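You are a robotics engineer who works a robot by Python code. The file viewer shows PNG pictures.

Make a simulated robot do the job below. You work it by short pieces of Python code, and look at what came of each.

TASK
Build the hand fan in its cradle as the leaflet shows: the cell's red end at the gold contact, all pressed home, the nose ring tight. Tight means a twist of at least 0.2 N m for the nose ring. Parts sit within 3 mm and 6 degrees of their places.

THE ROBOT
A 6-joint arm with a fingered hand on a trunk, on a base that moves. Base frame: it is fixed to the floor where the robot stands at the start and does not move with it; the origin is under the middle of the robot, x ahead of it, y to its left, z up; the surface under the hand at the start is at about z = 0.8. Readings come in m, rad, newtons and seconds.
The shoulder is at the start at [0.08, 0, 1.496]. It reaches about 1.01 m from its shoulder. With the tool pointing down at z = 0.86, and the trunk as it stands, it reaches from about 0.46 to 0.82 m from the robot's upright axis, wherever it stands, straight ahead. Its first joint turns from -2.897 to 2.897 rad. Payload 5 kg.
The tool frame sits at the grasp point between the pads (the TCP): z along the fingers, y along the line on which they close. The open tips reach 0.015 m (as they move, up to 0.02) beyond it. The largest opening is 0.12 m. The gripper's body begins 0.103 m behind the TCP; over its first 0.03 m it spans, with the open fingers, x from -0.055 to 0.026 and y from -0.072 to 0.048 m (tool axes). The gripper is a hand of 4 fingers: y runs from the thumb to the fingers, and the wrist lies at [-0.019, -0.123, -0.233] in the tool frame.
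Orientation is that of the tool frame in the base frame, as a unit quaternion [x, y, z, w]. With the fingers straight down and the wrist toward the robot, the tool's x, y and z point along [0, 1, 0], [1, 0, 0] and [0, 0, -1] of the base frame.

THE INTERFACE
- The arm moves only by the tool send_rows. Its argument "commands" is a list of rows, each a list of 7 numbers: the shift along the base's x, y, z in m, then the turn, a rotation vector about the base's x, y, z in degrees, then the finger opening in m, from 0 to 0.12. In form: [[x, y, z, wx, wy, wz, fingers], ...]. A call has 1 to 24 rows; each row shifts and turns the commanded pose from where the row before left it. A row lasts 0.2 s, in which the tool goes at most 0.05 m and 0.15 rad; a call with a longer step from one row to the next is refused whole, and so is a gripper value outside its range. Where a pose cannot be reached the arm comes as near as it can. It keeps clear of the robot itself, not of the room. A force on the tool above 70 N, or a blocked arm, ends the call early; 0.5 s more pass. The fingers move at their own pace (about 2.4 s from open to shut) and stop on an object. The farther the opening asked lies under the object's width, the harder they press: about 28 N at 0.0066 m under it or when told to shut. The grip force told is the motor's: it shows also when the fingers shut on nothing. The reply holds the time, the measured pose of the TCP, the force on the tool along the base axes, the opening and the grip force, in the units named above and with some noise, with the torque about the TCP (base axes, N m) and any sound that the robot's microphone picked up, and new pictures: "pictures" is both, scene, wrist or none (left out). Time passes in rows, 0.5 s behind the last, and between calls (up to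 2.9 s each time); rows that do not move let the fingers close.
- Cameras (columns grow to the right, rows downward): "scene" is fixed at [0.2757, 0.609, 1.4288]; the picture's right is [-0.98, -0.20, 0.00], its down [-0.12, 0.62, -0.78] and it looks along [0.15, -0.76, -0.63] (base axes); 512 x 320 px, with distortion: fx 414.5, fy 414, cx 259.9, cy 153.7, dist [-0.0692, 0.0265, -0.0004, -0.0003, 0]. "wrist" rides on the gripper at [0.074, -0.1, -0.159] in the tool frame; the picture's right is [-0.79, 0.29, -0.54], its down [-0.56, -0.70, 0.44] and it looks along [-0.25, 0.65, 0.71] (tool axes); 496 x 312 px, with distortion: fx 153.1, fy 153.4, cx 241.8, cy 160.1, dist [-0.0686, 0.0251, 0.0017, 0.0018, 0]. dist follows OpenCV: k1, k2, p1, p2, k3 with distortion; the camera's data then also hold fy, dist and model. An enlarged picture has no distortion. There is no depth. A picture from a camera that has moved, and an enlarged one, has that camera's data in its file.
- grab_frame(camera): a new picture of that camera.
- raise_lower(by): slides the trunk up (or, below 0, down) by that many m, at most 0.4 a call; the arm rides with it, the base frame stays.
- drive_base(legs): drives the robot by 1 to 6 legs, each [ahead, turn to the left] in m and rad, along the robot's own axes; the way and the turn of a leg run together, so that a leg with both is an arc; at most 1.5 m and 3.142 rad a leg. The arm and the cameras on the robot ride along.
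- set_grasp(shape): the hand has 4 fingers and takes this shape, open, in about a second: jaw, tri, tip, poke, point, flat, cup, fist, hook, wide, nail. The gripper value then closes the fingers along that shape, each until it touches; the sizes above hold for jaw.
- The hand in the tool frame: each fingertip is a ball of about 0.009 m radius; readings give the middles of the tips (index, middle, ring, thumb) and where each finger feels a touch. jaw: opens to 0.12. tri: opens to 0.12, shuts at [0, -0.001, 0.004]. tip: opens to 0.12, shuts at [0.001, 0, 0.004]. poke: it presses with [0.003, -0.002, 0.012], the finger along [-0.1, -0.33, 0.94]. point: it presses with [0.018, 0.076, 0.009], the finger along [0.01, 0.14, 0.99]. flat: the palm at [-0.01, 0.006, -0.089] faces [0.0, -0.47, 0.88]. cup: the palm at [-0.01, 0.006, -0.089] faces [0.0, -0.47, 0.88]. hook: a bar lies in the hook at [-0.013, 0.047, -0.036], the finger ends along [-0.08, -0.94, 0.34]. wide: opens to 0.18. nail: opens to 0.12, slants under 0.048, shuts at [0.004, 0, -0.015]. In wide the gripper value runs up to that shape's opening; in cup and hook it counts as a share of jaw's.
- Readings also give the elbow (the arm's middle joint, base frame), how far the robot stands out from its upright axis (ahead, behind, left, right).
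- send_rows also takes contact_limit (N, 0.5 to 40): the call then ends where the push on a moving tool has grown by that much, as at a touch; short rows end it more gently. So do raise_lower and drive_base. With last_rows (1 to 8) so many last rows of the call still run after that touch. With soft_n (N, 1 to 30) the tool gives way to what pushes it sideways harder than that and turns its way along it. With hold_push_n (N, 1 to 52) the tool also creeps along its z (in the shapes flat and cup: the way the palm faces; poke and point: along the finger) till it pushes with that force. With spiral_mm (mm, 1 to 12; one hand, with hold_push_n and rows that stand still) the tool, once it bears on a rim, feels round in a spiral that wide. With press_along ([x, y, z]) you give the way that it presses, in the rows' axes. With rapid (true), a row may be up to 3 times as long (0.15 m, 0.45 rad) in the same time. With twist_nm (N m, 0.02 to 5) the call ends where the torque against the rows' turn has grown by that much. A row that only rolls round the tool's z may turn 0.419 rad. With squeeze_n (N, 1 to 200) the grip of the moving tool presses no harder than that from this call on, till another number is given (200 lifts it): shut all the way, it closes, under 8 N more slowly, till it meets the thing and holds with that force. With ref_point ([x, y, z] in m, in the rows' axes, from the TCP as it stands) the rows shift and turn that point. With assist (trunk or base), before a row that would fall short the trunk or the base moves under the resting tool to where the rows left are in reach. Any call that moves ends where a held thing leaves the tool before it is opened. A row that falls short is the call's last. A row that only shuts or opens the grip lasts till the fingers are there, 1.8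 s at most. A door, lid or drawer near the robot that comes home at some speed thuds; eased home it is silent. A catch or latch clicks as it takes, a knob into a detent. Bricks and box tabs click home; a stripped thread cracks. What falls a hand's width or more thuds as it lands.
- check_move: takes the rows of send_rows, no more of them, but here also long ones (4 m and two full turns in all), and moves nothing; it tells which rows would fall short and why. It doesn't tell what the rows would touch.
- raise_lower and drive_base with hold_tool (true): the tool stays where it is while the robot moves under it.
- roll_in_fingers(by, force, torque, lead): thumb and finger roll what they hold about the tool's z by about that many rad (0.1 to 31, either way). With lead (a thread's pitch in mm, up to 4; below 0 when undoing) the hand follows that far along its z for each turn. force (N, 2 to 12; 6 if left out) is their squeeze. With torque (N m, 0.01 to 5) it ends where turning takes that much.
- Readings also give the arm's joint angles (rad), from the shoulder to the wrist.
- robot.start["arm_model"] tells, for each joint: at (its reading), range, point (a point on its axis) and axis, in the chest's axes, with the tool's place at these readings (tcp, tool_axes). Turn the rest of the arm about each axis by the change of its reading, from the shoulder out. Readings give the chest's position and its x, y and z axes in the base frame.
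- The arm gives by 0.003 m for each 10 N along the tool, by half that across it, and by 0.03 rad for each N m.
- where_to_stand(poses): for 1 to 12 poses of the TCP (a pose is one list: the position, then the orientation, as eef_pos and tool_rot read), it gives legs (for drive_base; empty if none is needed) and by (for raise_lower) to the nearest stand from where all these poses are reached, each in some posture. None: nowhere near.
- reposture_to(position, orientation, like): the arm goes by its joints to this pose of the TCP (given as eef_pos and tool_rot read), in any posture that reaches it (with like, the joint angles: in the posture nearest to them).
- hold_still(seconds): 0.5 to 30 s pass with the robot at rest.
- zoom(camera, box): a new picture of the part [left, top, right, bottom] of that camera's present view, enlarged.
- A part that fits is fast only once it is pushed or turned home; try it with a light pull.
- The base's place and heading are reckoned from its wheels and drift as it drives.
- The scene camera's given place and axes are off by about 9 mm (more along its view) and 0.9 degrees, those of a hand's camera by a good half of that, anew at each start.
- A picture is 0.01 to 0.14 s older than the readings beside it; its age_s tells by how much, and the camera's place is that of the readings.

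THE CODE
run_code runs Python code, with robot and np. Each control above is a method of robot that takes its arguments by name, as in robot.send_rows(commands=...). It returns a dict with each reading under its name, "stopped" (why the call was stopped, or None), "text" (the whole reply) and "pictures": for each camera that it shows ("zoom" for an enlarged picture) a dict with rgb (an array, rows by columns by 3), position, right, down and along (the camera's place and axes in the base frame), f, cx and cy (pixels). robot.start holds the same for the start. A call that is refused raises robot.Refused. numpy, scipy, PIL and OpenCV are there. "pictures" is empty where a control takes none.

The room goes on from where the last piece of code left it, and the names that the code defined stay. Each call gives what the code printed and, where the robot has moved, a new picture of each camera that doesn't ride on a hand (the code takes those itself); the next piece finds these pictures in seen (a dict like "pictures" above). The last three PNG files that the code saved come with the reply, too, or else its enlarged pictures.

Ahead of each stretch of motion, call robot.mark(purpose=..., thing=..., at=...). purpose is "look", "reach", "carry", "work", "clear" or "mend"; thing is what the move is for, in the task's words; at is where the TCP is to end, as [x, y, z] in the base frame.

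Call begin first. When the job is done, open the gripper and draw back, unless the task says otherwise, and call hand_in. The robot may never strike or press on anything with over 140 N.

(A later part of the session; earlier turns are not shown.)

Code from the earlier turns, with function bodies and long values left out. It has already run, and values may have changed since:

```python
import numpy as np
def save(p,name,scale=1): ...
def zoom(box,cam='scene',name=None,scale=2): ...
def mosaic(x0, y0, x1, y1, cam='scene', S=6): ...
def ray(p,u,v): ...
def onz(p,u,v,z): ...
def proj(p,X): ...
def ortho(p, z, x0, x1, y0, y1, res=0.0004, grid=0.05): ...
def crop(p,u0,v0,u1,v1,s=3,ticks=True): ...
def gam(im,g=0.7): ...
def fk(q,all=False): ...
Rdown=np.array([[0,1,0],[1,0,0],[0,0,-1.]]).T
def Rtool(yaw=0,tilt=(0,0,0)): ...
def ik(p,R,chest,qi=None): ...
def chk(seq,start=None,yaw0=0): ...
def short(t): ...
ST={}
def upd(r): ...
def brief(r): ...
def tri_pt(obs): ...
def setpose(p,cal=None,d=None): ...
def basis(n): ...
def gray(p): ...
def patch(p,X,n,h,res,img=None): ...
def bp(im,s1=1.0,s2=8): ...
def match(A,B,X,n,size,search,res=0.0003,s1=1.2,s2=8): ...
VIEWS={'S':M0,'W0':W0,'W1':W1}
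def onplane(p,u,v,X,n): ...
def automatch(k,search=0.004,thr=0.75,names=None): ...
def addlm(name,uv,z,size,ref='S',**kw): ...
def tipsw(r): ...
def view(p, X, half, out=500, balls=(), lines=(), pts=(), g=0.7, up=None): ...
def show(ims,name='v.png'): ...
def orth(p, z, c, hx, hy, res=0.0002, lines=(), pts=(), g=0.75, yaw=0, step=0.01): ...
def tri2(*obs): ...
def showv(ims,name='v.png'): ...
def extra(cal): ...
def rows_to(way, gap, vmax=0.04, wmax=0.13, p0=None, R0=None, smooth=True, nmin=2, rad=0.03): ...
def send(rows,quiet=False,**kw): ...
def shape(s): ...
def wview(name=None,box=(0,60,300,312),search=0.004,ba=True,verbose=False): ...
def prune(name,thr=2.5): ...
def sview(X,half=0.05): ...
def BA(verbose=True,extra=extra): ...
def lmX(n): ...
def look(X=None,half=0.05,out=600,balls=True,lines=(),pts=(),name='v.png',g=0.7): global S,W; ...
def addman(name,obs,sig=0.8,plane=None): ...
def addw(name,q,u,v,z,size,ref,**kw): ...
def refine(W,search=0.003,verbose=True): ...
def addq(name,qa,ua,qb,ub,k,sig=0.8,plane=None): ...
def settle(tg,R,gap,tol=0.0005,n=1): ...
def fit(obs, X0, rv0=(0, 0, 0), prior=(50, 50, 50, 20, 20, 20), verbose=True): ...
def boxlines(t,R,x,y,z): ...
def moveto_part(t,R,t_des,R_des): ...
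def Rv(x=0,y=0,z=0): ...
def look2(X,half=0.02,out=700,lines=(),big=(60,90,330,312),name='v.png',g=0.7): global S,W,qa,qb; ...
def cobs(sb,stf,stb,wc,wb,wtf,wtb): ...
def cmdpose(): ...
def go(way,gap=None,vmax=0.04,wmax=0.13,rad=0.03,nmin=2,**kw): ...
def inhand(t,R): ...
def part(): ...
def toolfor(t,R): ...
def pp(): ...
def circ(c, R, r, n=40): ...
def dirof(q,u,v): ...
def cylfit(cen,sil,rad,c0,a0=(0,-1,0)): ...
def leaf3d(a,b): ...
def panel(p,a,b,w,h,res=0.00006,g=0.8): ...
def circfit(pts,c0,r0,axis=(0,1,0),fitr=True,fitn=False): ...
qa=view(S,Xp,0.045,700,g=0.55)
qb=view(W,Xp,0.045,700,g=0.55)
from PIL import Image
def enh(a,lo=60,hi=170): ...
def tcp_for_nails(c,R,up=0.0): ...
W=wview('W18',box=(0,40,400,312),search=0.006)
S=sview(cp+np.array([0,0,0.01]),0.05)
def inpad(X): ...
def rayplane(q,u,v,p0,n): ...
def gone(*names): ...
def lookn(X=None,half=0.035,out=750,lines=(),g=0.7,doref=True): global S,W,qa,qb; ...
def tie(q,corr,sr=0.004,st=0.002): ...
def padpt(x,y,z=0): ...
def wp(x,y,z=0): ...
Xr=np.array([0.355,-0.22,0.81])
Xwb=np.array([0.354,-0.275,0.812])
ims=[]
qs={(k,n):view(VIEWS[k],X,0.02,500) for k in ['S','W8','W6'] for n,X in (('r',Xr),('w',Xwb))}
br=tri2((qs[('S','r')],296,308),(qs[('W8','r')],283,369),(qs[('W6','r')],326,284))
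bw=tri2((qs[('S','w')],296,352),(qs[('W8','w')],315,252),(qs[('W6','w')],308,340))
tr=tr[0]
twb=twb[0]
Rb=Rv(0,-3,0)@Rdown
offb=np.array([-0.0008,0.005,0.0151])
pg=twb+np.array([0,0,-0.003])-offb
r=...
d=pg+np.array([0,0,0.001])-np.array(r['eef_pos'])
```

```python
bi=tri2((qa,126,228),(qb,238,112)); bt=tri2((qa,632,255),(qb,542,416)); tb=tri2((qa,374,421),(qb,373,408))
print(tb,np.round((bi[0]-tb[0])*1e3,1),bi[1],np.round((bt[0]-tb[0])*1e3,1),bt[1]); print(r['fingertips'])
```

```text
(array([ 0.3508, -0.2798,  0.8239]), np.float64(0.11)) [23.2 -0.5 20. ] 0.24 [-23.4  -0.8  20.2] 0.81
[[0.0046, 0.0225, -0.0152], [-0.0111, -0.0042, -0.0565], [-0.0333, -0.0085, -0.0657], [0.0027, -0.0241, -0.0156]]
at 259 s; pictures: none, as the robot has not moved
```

```python
r=send([[0,0,-0.008,0,0,0,0.026],[-0.0002,0,-0.008,0,0,0,0.024],[0,0,-0.005,0,0,0,0.022],[0,0,-0.002,0,0,0,0.020],[0,0,0,0,0,0,0.020]],contact_limit=2)
lookn(X=twb+np.array([0,0,-0.005]),half=0.03,g=0.8)
```

```text
t 260.6 p [0.3513, -0.2837, 0.8063] rv [ 0.08 -3.    0.16] F [-0.1, 0.3, 0.6] T [-0.01, -0.02, -0.01] gap 0.0207 gf 0.0 STOP: None
   | joints allow a turn about the tool's z of: [3.491, -2.269]
refine 5 d [ 0.32 -0.77 -0.27 -0.36  1.53  0.8 ] err med 0.68 max 1.53 ['crA', 'crB', 'c_s3', 'c_k3']
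at 261 s; pictures: scene, v.png
```

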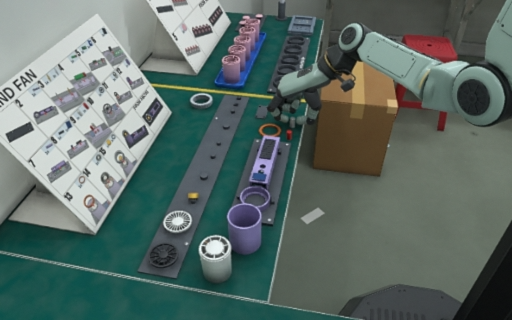

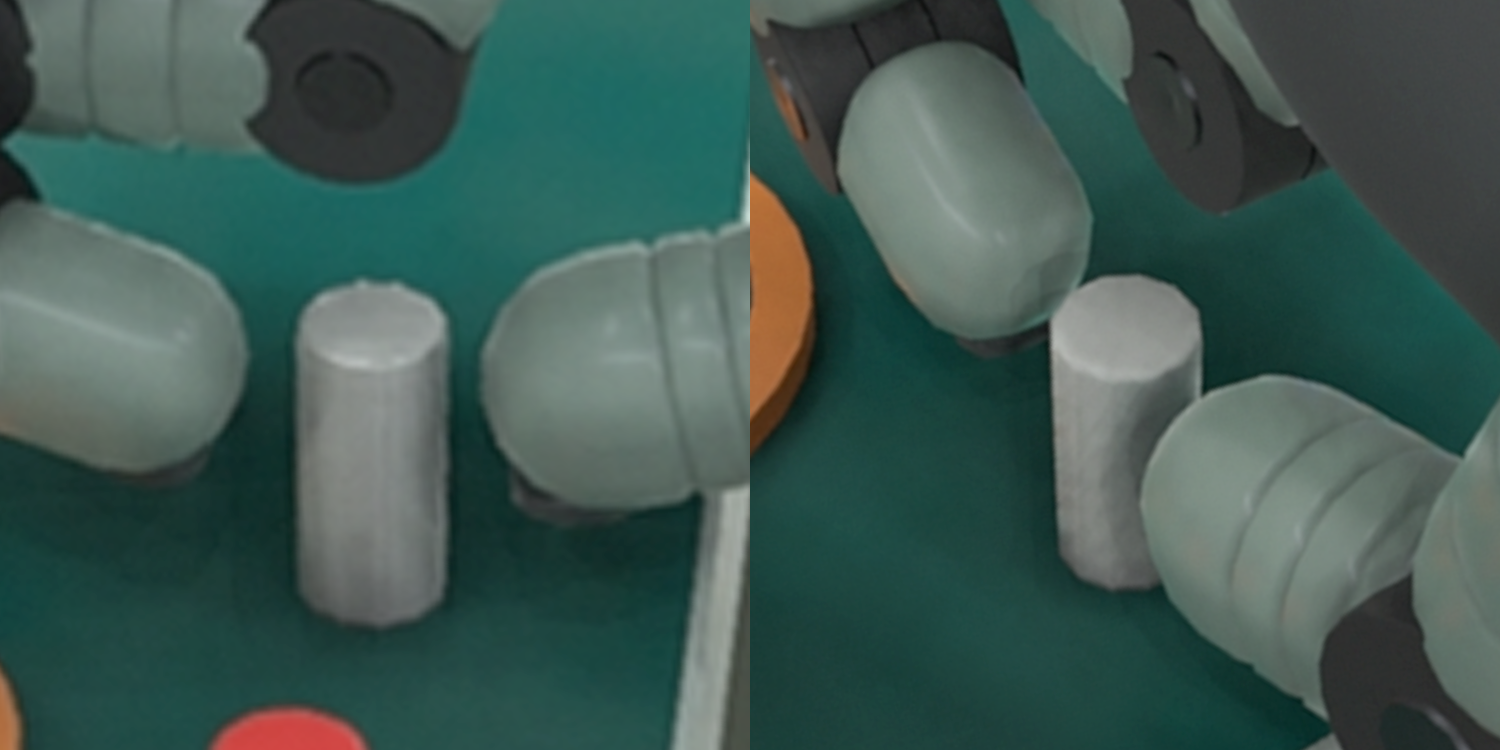

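```python
bi=tri2((qa,140,364),(qb,236,234)); bt=tri2((qa,609,381),(qb,519,505)); tb=tri2((qa,374,325),(qb,376,328))
print(tb,np.round((bi[0]-tb[0])*1e3,1),bi[1],np.round((bt[0]-tb[0])*1e3,1),bt[1]); print(r['fingertips'])
dy=(bi[0][1]+bt[0][1])/2-tb[0][1]
if abs(dy)<0.0016:
    r=send([[0,0,0,0,0,0,0.0]]*3,squeeze_n=6)
    print(r['fingertips'])
    lookn(X=twb+np.array([0,0,-0.005]),half=0.03,g=0.8,doref=False)
```

```text
(array([ 0.3508, -0.2801,  0.8238]), np.float64(0.14)) [18.8  1.3 -3.8] 0.41 [-18.7  -0.2  -4.1] 0.42
[[0.0037, 0.0186, -0.0157], [-0.0111, -0.0042, -0.0581], [-0.0336, -0.008, -0.0674], [0.0031, -0.0192, -0.0176]]
t 262.1 p [0.3512, -0.2836, 0.8062] rv [ 0.08 -3.    0.16] F [-0.6, -0.5, -1.0] T [0.01, -0.02, -0.02] gap 0.0071 gf 6.1 STOP: None
   | mean force: [-0.07, 0.12, 0.02]
   | touch: [[0.0045, 0.0039, -0.0152], -, -, [0.0032, -0.0066, -0.0175]]
   | joints allow a turn about the tool's z of: [3.491, -2.269]
[[0.0058, 0.0109, -0.0145], [-0.0103, -0.0044, -0.0631], [-0.0325, -0.0079, -0.0719], [0.0016, -0.0147, -0.0164]]
at 262 s; pictures: scene, v.png
```

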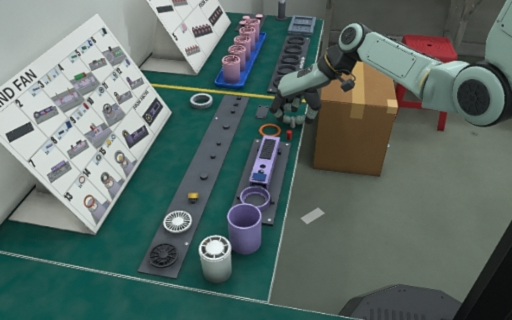

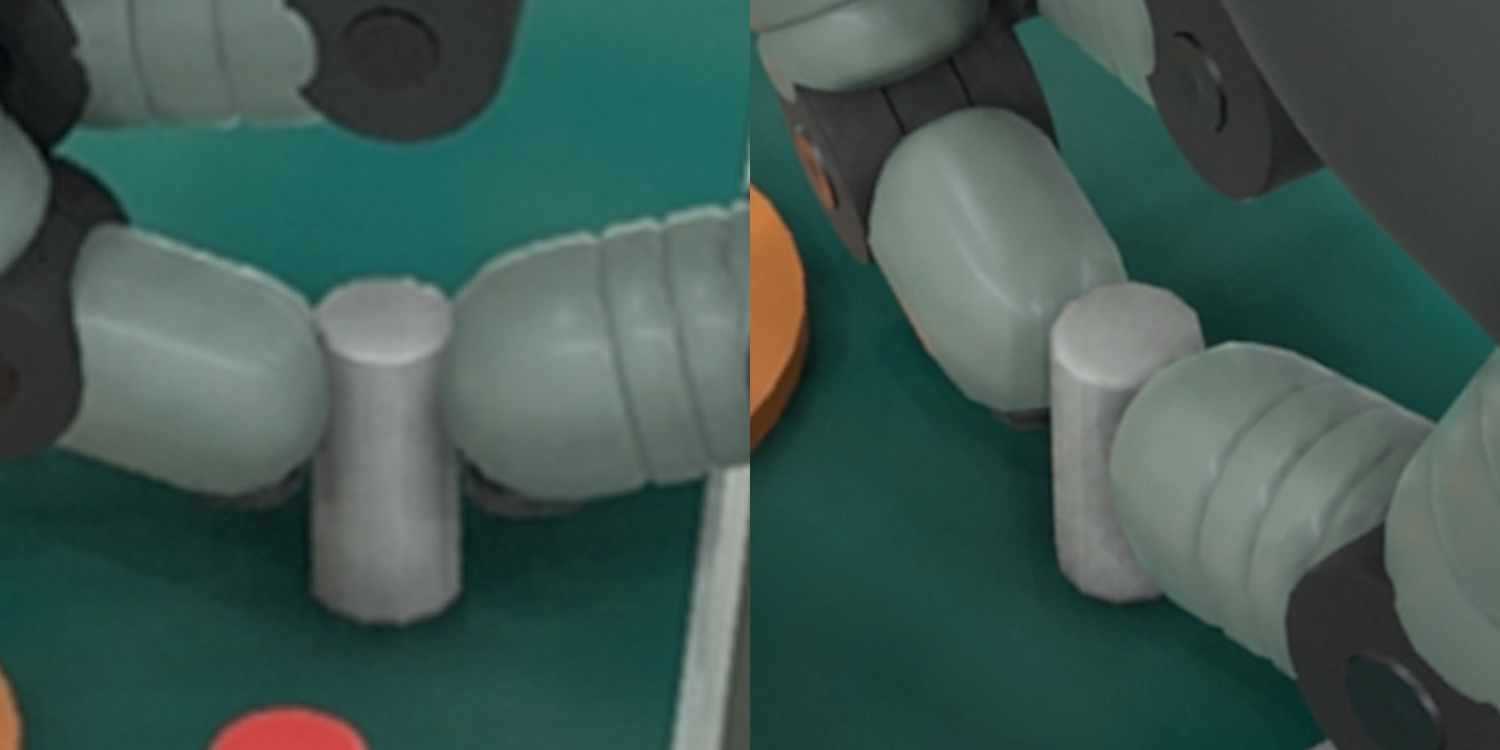

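```python
robot.mark(purpose='carry',thing='white button',at=[0.3902,-0.0785,0.828])
r=go([np.array([0.3515,-0.283,0.845]),np.array([0.365,-0.22,0.866]),np.array([0.387,-0.095,0.862]),np.array([0.3897,-0.0785,0.8445])],gap=0,vmax=0.035,nmin=8)
r=send([[0,0,0,0,0,0,0]])
print(r['fingertips'])
lookn(X=np.array([0.389,-0.072,0.843]),half=0.03,out=850,g=0.8)
```

```text
t 264.4 p [0.3916, -0.0776, 0.8426] rv [ 0.08 -2.84  0.32] F [0.6, -0.8, 0.2] T [-0.02, 0.02, 0.01] gap 0.0066 gf 6.4 STOP: None
   | touch: [[0.0045, 0.004, -0.0146], -, -, [0.0031, -0.0064, -0.0161]]
   | joints allow a turn about the tool's z of: [2.269, -2.094]
t 264.7 p [0.3916, -0.0775, 0.8425] rv [ 0.16 -3.08  0.24] F [0.0, -0.4, -0.1] T [-0.01, 0.02, 0.02] gap 0.0066 gf 6.2 STOP: None
   | mean force: [0.08, 0.13, -0.16]
   | touch: [[0.005, 0.0044, -0.0153], -, -, [0.003, -0.0073, -0.016]]
   | joints allow a turn about the tool's z of: [2.269, -2.094]
[[0.0058, 0.0109, -0.0145], [-0.0114, -0.0036, -0.0694], [-0.0333, -0.005, -0.0772], [0.003, -0.0148, -0.0171]]
refine 36 d [ 0.34 -0.37 -0.   -0.06  2.43 -1.81] err med 0.24 max 1.62 ['stripD', 'crB', 'crC', 'mat7', 'c_s1', 'c_s2', 'c_s3', 'c_k1', 'c_k2', 'c_k3']
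at 265 s; pictures: scene, v.png
```

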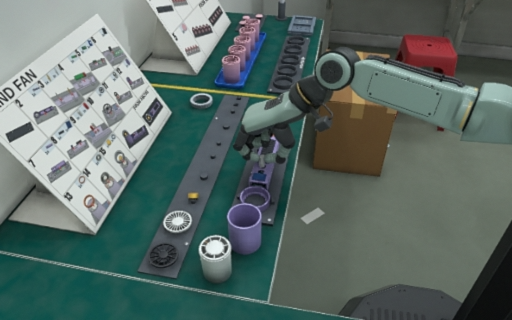

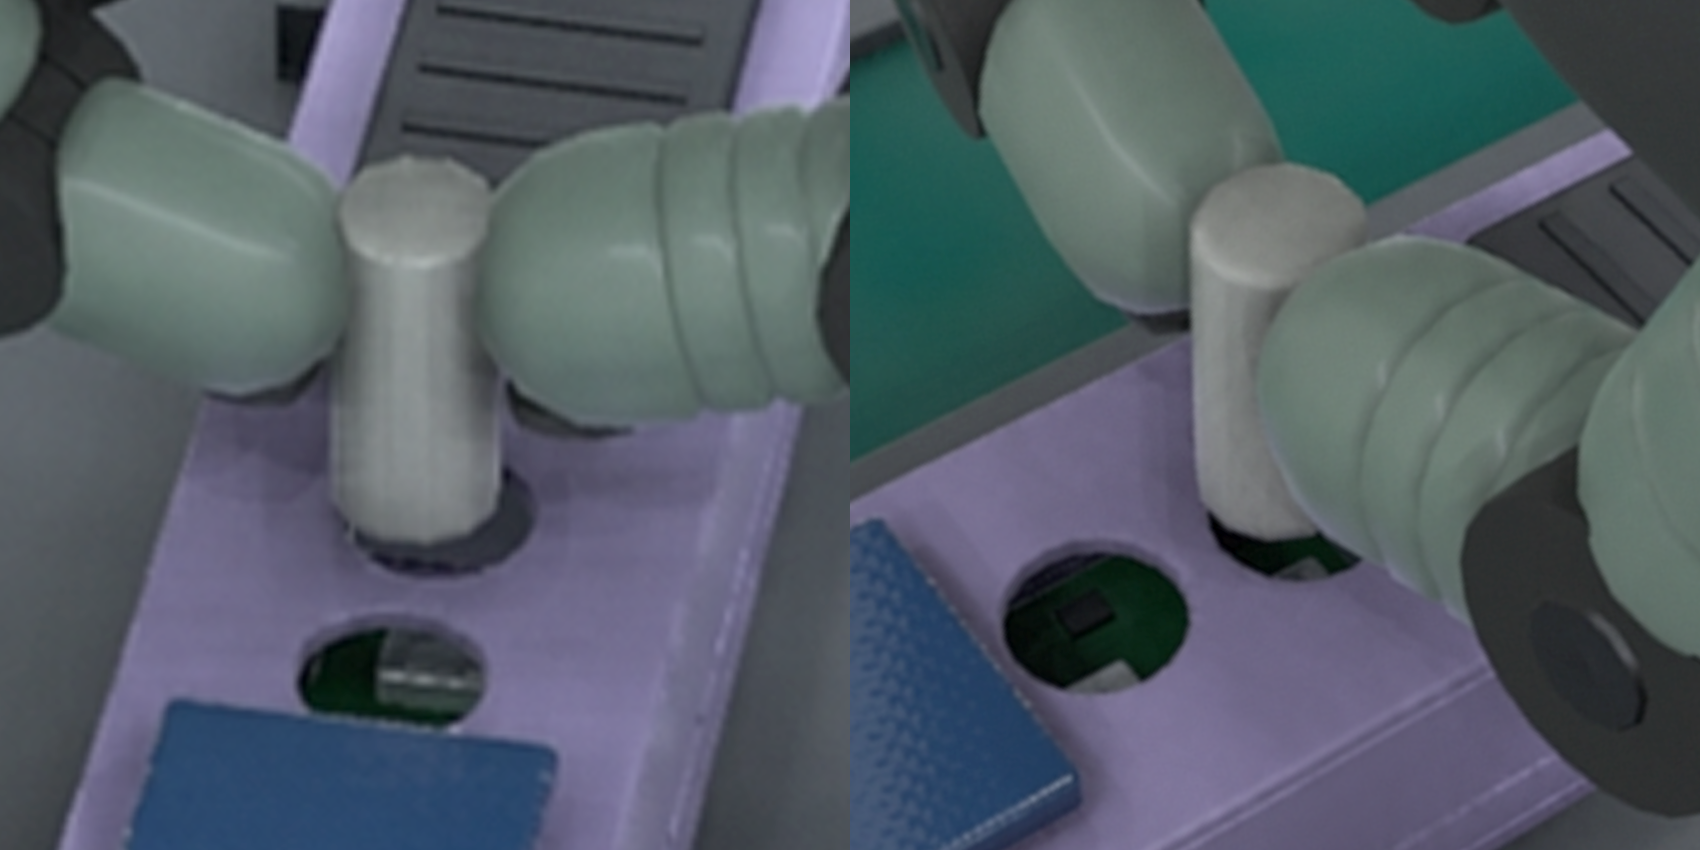

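```python
h2=tri2((qa,392,671),(qb,246,617)); tb=tri2((qa,415,210),(qb,430,225)); bb=tri2((qa,416,494),(qb,428,483))
print(h2,tb,bb)
h3=h2[0]+np.array([0,-0.018,0])
def cz(c,rad,n=40): return np.array([c+rad*np.array([np.cos(t),np.sin(t),0]) for t in np.linspace(0,2*np.pi,n)])
X=np.array([0.389,-0.072,0.843])
ls=[cz(h2[0],0.0066),cz(h3,0.0066),cz(tb[0],0.006),cz(bb[0],0.006)]
Image.fromarray(np.hstack([view(p,X,0.024,850,lines=ls,g=0.7)['rgb'] for p in (S,W)]).astype(np.uint8)).save('a.png')
```

```text
(array([ 0.3883, -0.0561,  0.8337]), np.float64(0.17)) (array([ 0.3899, -0.073 ,  0.8617]), np.float64(0.07)) (array([ 0.3897, -0.0728,  0.8356]), np.float64(0.15))
at 265 s; pictures: a.png
```

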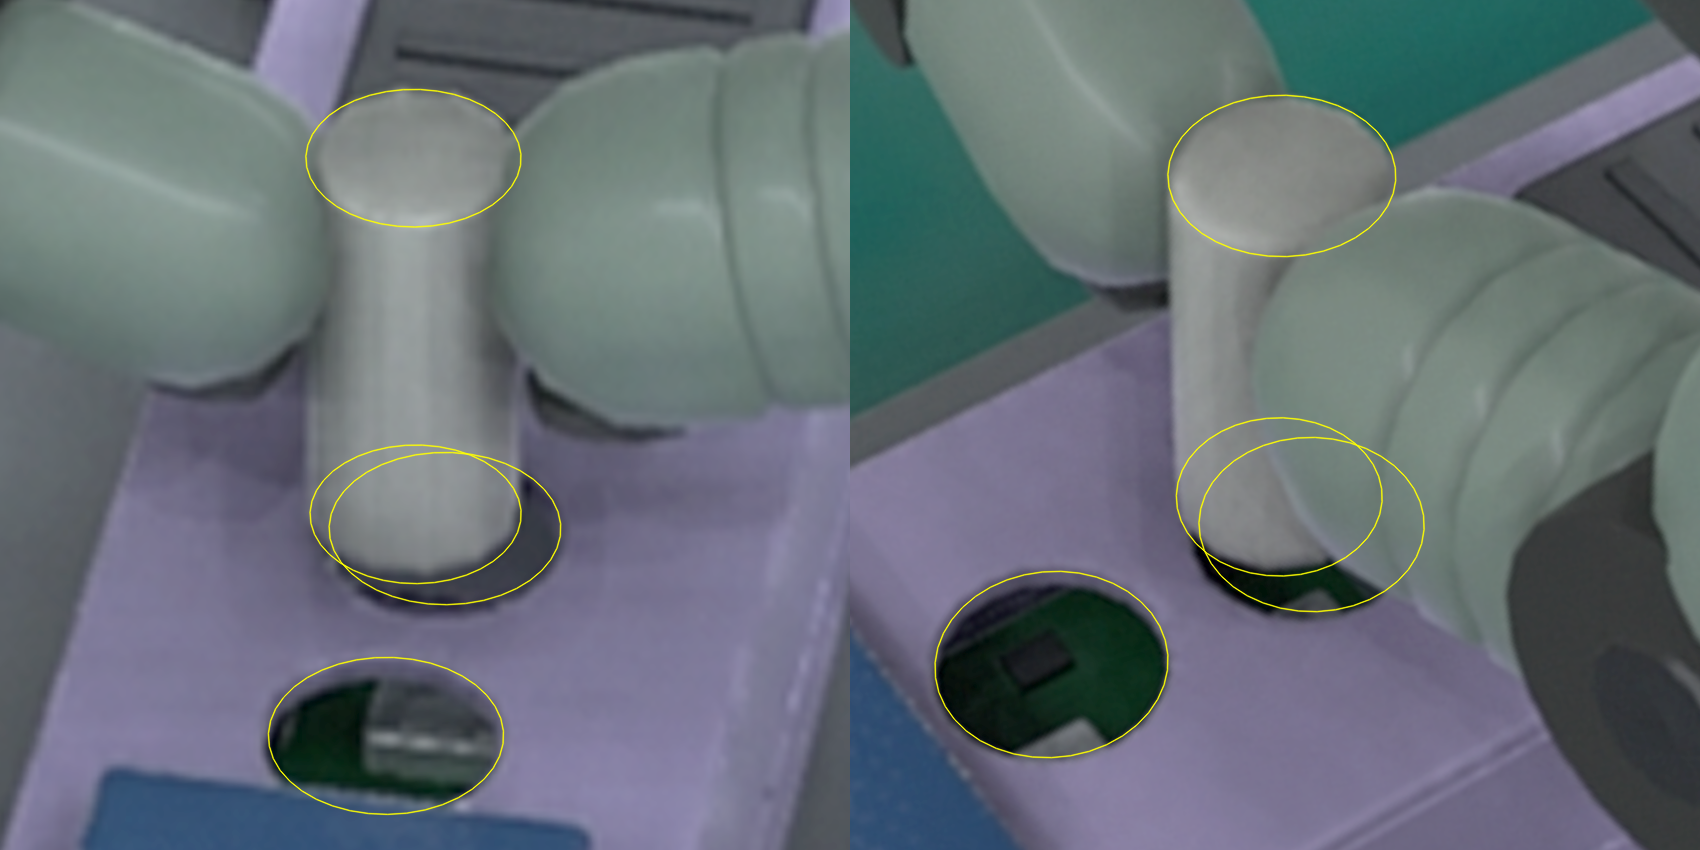

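```python
r=send([[-0.0011,-0.0005,-0.0005,0,0,0,0],[0,0,0,0,0,0,0]])
lookn(X=np.array([0.389,-0.072,0.841]),half=0.024,out=850,g=0.7)
```

```text
t 265.3 p [0.39, -0.079, 0.8437] rv [ 0.16 -3.08  0.24] F [-0.3, -0.3, 0.5] T [0.02, 0.0, -0.03] gap 0.0066 gf 6.5 STOP: None
   | touch: [[0.0047, 0.0042, -0.0152], -, -, [0.0026, -0.0069, -0.0166]]
   | joints allow a turn about the tool's z of: [2.269, -2.094]
refine 35 d [ 0.57 -0.29 -1.3   0.29  1.94 -1.85] err med 0.25 max 1.58 ['stripD', 'crB', 'crC', 'c_s1', 'c_s2', 'c_s3', 'c_k1', 'c_k2', 'c_k3']
at 265 s; pictures: scene, v.png
```

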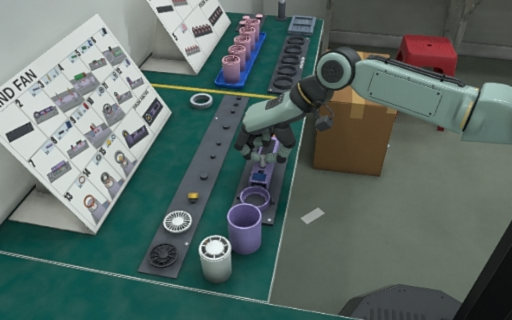

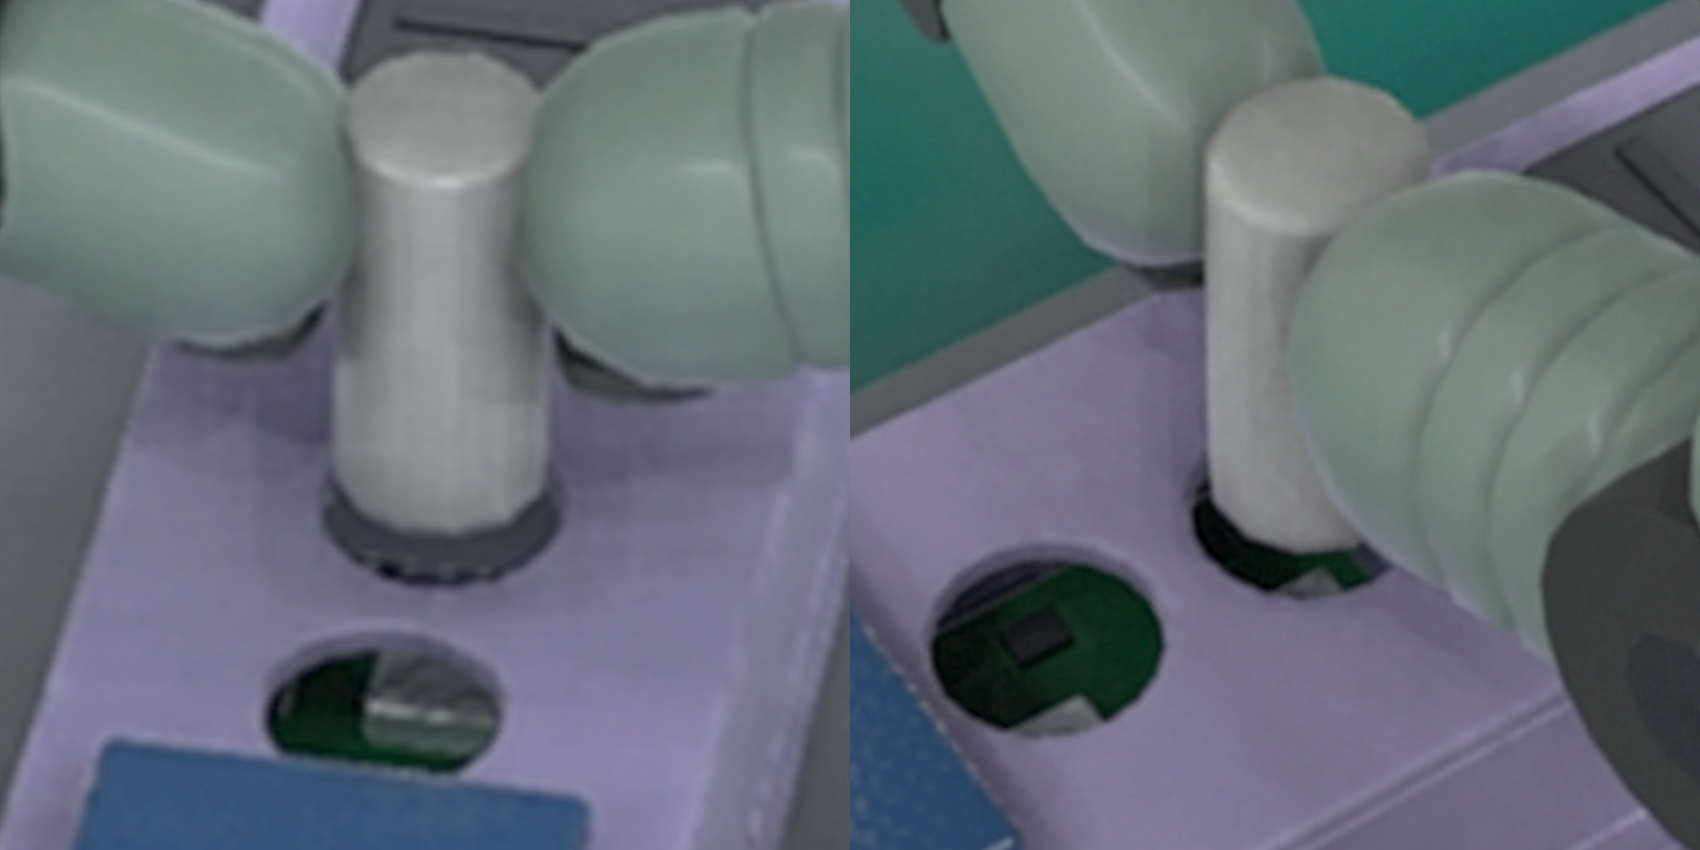

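```python
r=send([[0,0,-0.002,0,0,0,0]]*3+[[0,0,-0.003,0,0,0,0]]*4,contact_limit=2.5)
lookn(X=np.array([0.389,-0.072,0.839]),half=0.024,out=850,g=0.7)
```

```text
t 267.3 p [0.389, -0.0792, 0.8301] rv [ 0.16 -3.08  0.24] F [-0.1, -0.4, 0.1] T [0.01, -0.03, -0.01] gap 0.007 gf 6.3 STOP: stopped in row 7: the force on the tool changed by as much as was asked; the commanded pose now lies on the row's line, as far along as the tool got
   | touch: [[0.0057, 0.0041, -0.0156], -, -, [0.0026, -0.0074, -0.0164]]
   | joints allow a turn about the tool's z of: [2.443, -2.269]
   | stopped in row 7: the force on the tool changed by as much as was asked; the commanded pose now lies on the row's line, as far along as the tool got
refine 30 d [ 0.84 -0.31 -1.31 -0.29  2.35 -1.67] err med 0.28 max 1.97 ['stripD', 'crB', 'crC', 'c_s1', 'c_s2', 'c_s3', 'c_k1', 'c_k2', 'c_k3']
at 267 s; pictures: scene, v.png
```

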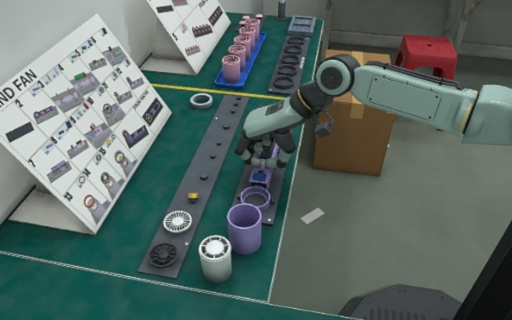

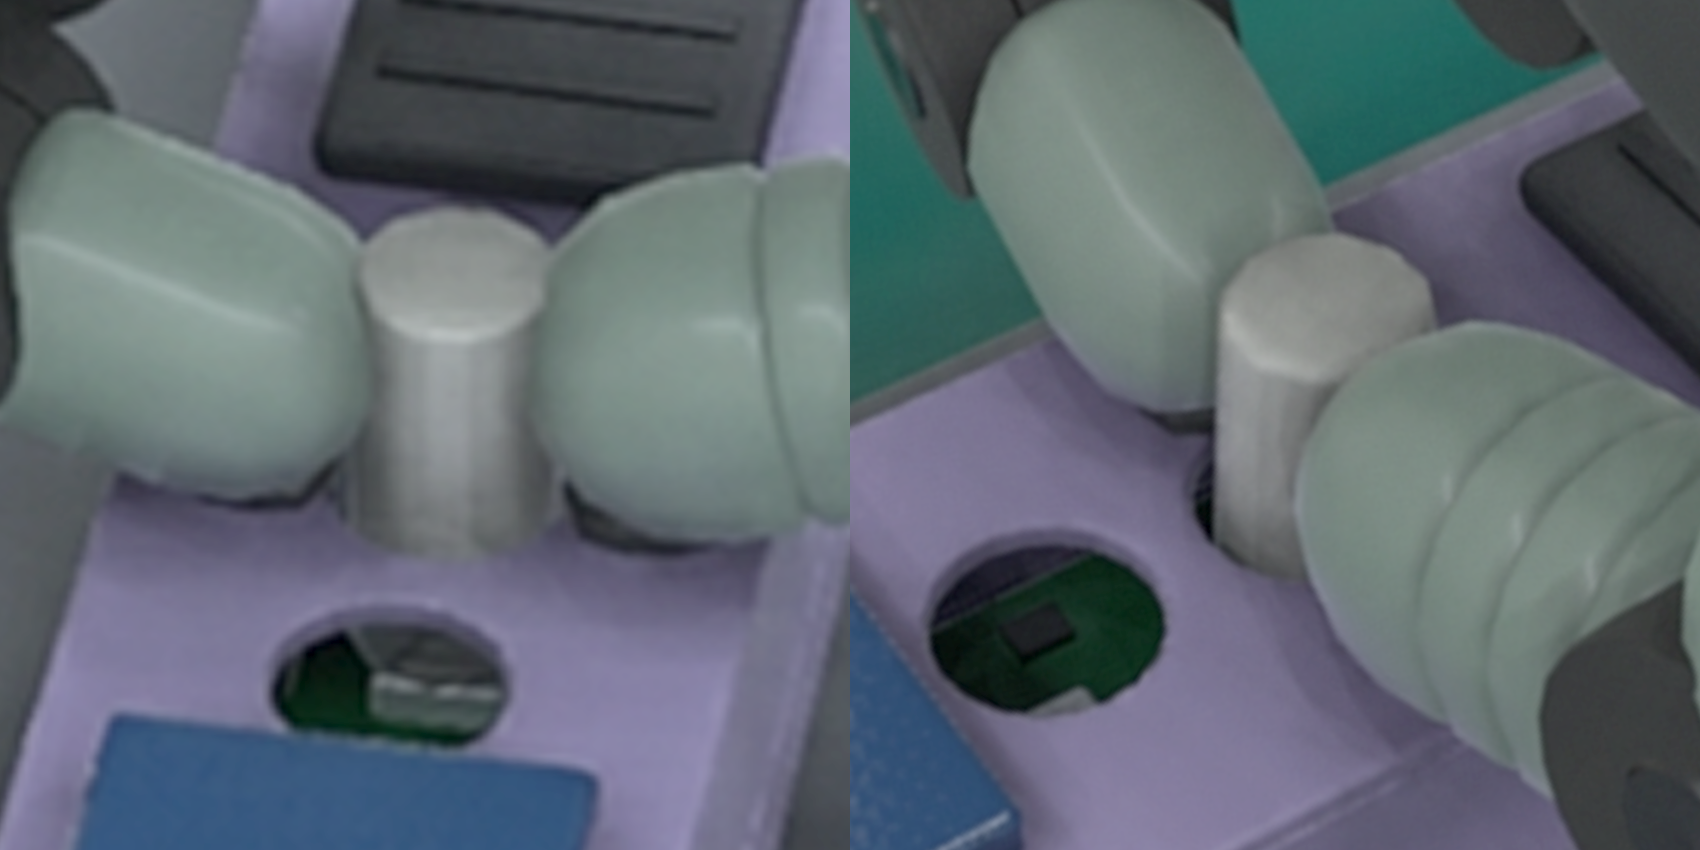

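```python
robot.mark(purpose='work',thing='white button',at=[0.3895,-0.078,0.842])
r=send([[0,0,0,0,0,0,0.017],[0,0.0003,0.009,0,0,0,0.017],[0.0002,0.0003,0.011,0,0,0,0.017],[0,0,0,0,0,0,0.0],[0,0,0,0,0,0,0.0]])
print(r['fingertips'])
lookn(X=np.array([0.389,-0.072,0.845]),half=0.024,out=850,g=0.7)
```

```text
t 270.6 p [0.3896, -0.0797, 0.8483] rv [ 0.16 -3.08  0.24] F [-0.8, -0.3, 0.6] T [0.01, 0.02, 0.01] gap 0.0 gf 6.3 STOP: None
   | mean force: [0.1, -0.25, 0.08]
   | joints allow a turn about the tool's z of: [2.269, -2.094]
[[0.0055, 0.0056, -0.015], [-0.012, -0.0042, -0.0573], [-0.0324, -0.0084, -0.0669], [0.0035, -0.0092, -0.0169]]
refine 37 d [-0.07  1.35 -0.76  0.21  2.21 -1.44] err med 0.23 max 1.43 ['stripD', 'crB', 'crC', 'c_s1', 'c_s2', 'c_s3', 'c_k1', 'c_k2', 'c_k3']
at 271 s; pictures: scene, v.png
```

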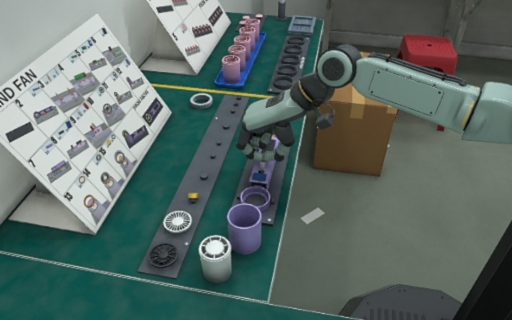

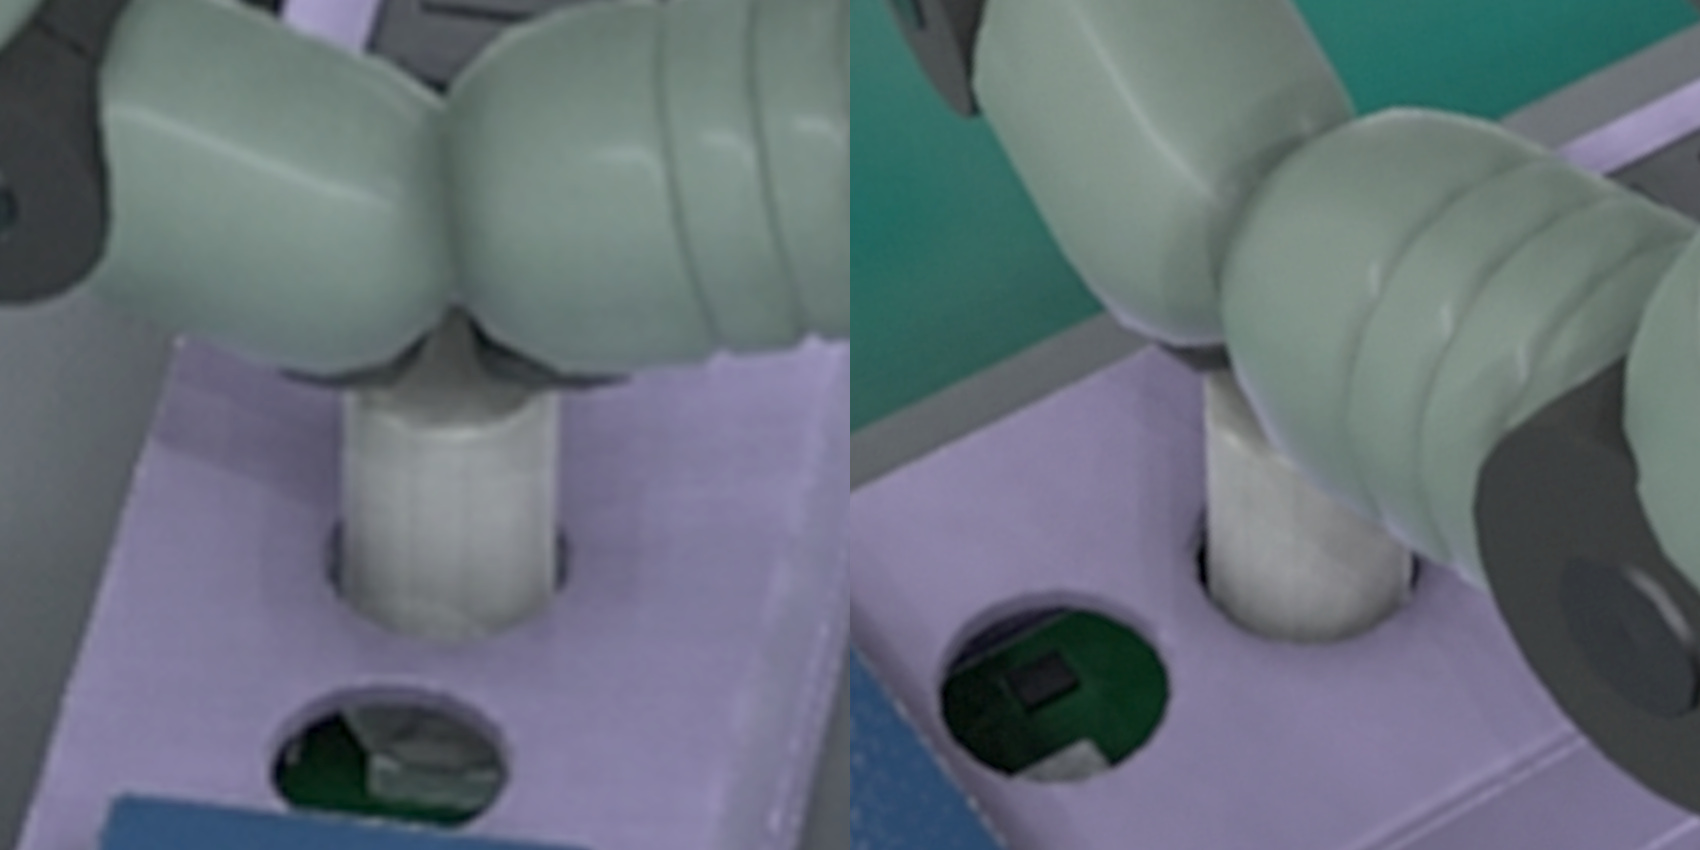

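```python
r=send([[0,0,-0.002,0,0,0,0]]*4,contact_limit=2.5)
r=send([[0,0,0,0,0,0,0]]*6,hold_push_n=10)
lookn(X=np.array([0.389,-0.072,0.843]),half=0.024,out=850,g=0.7)
```

```text
t 272.2 p [0.3884, -0.0783, 0.8424] rv [ 0.16 -3.08  0.24] F [-0.2, -0.5, 0.7] T [0.0, -0.01, 0.0] gap 0.0 gf 6.1 STOP: stopped in row 4: the force on the tool changed by as much as was asked; the commanded pose now lies on the row's line, as far along as the tool got
   | joints allow a turn about the tool's z of: [2.269, -2.094]
   | stopped in row 4: the force on the tool changed by as much as was asked; the commanded pose now lies on the row's line, as far along as the tool got
t 273.5 p [0.3896, -0.08, 0.8426] rv [ 0.41 -3.16  0.16] F [-1.4, 1.3, 9.6] T [0.03, 0.01, -0.02] gap 0.0 gf 6.1 STOP: None
   | mean force: [-0.79, 0.55, 7.67]
   | joints allow a turn about the tool's z of: [2.269, -2.094]
   | heard: snap
refine 35 d [ 0.76  1.37 -1.34 -3.16  0.4  -0.88] err med 0.21 max 1.58 ['stripD', 'crB', 'crC', 'c_s1', 'c_s2', 'c_s3', 'c_k1', 'c_k2', 'c_k3']
at 274 s; pictures: scene, v.png
```

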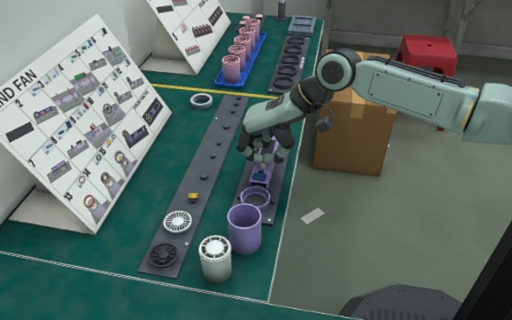

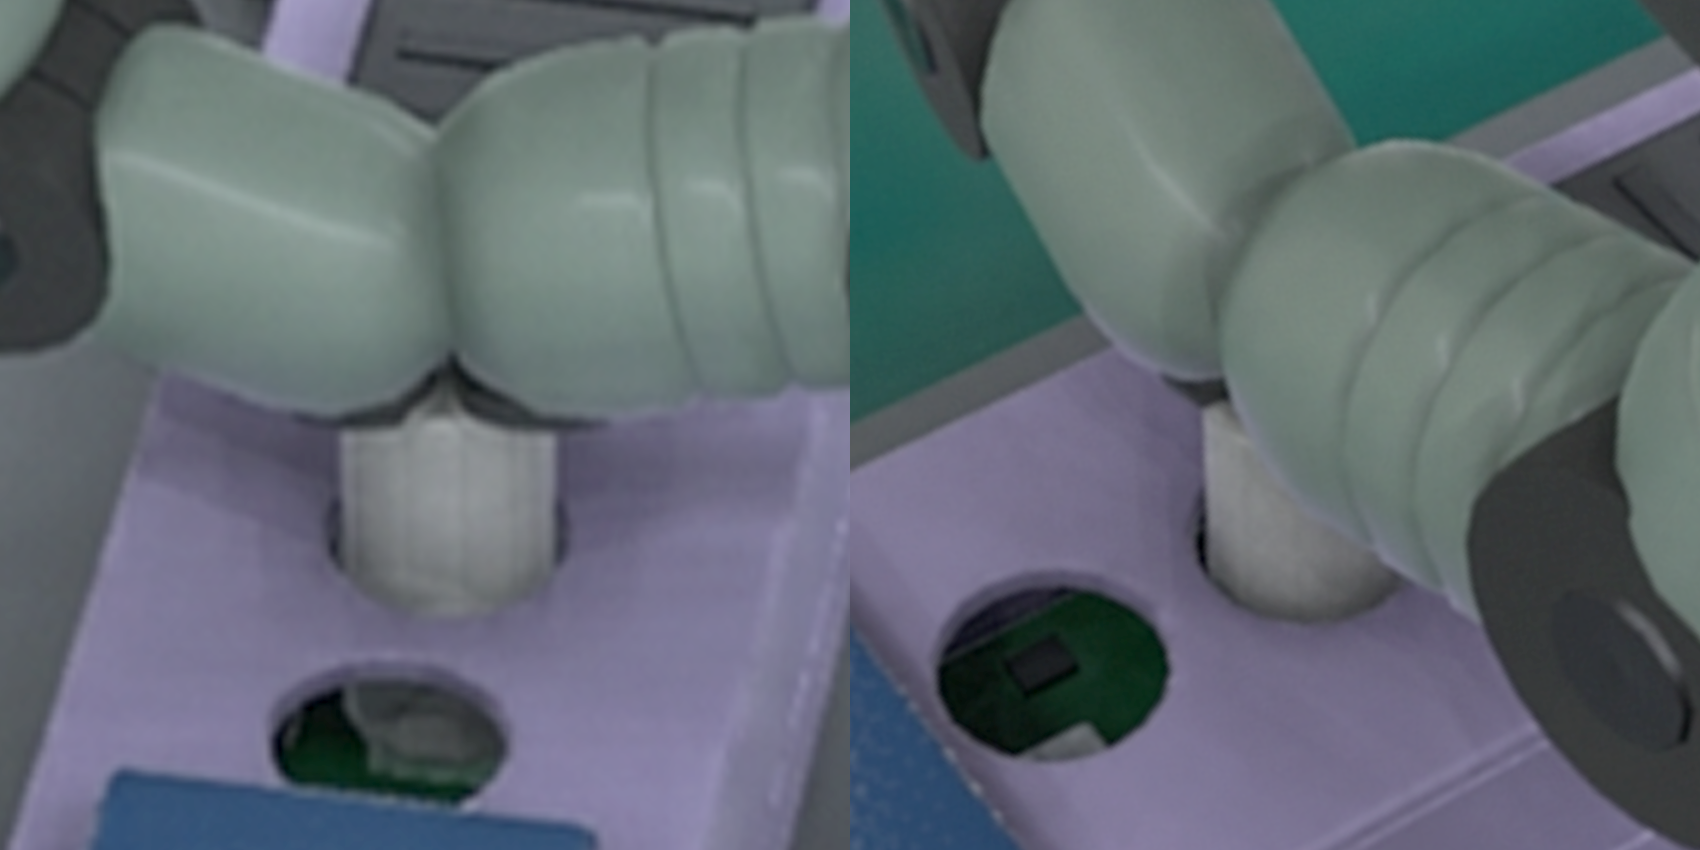

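```python
pg=np.array([0.3525,-0.2322,0.8022])
robot.mark(purpose='reach',thing='red button',at=pg.tolist())
r=go([np.array([0.389,-0.081,0.857]),np.array([0.356,-0.215,0.853]),(pg+np.array([0,0,0.020]),Rb)],gap=0.027,nmin=8)
lookn(X=tr+np.array([0,0,0.005]),half=0.035,g=0.8)
```

```text
t 275.6 p [0.3533, -0.2295, 0.82] rv [-0.08 -2.84 -0.16] F [-0.1, 0.3, 0.0] T [0.02, 0.03, 0.06] gap 0.0275 gf 0.0 STOP: None
   | joints allow a turn about the tool's z of: [3.491, -2.443]
refine 10 d [ 0.49 -0.69 -0.26 -0.04 -0.42  0.56] err med 0.27 max 1.62 ['crA', 'crB', 'c_s3', 'c_k3']
at 276 s; pictures: scene, v.png
```

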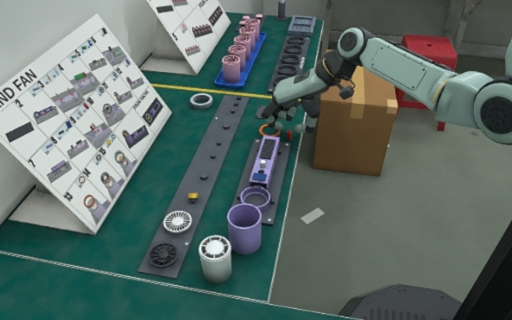

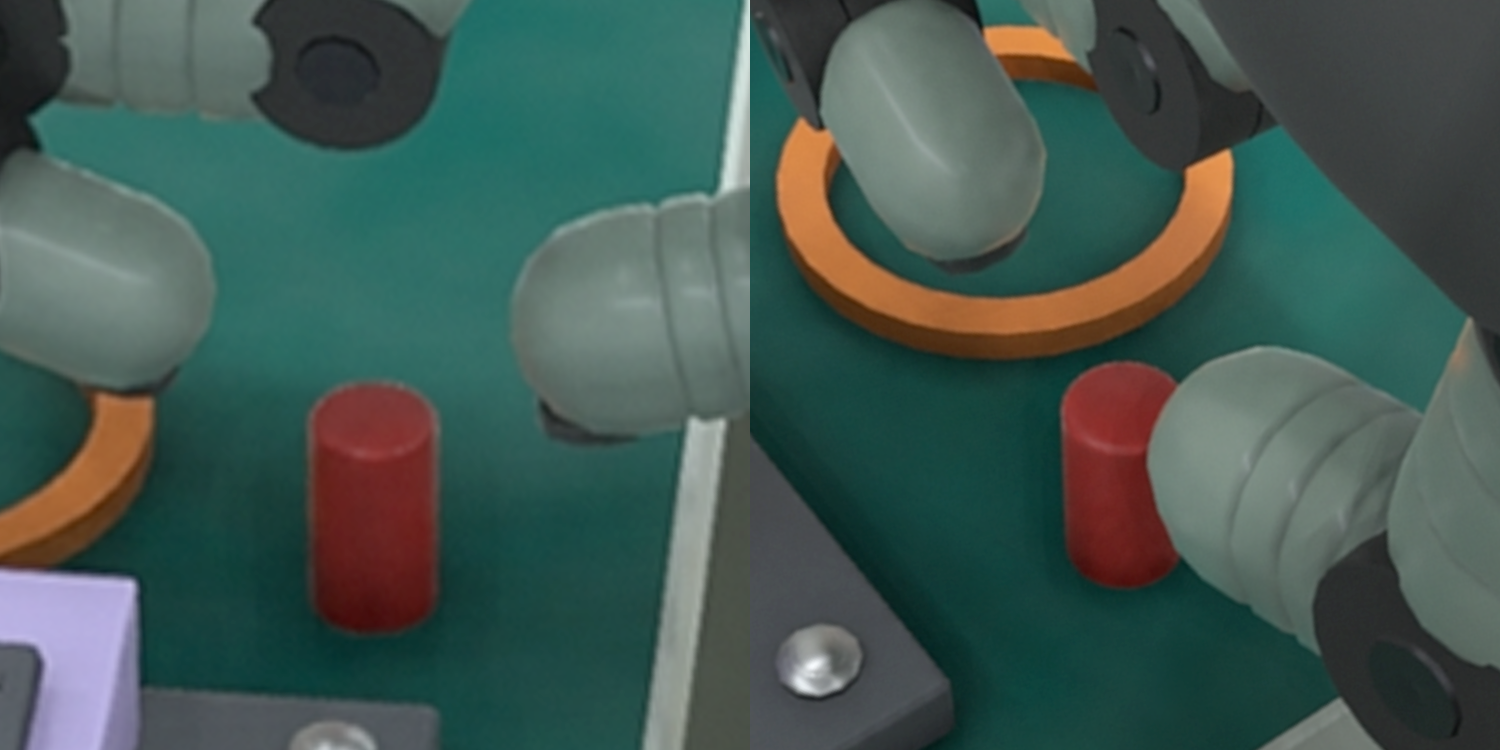

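```python
bi=tri2((qa,122,292),(qb,202,168)); bt=tri2((qa,620,322),(qb,507,456)); tb=tri2((qa,374,420),(qb,373,408))
print(tb,np.round((bi[0]-tb[0])*1e3,1),bi[1],np.round((bt[0]-tb[0])*1e3,1),bt[1])
m=(bi[0]+bt[0])/2-tb[0]
d=np.array([-m[0]*0.8,-m[1]-0.0008,-m[2]-0.003]); print(d)
r=send([[d[0]*0.5,d[1]*0.5,d[2]*0.4,0,0,0,0.025],[d[0]*0.5,d[1]*0.5,d[2]*0.4,0,0,0,0.022],[0,0,d[2]*0.2,0,0,0,0.020],[0,0,0,0,0,0,0.020]],contact_limit=2)
lookn(X=tr+np.array([0,0,-0.005]),half=0.03,g=0.8)
```

```text
(array([ 0.3522, -0.2279,  0.8189]), np.float64(0.16)) [23.2  3.2 15.4] 0.24 [-22.8   2.8  15.6] 0.79
[-0.0002 -0.0038 -0.0185]
t 277.1 p [0.3525, -0.2337, 0.8028] rv [-0.24 -2.84 -0.16] F [-0.4, 0.3, -0.7] T [0.03, 0.01, 0.0] gap 0.0209 gf 0.0 STOP: None
   | joints allow a turn about the tool's z of: [3.491, -2.443]
refine 6 d [ 0.63 -0.35 -0.7  -0.29  0.24  0.21] err med 0.66 max 1.28 ['crA', 'crB', 'c_s3', 'c_k3']
at 277 s; pictures: scene, v.png
```

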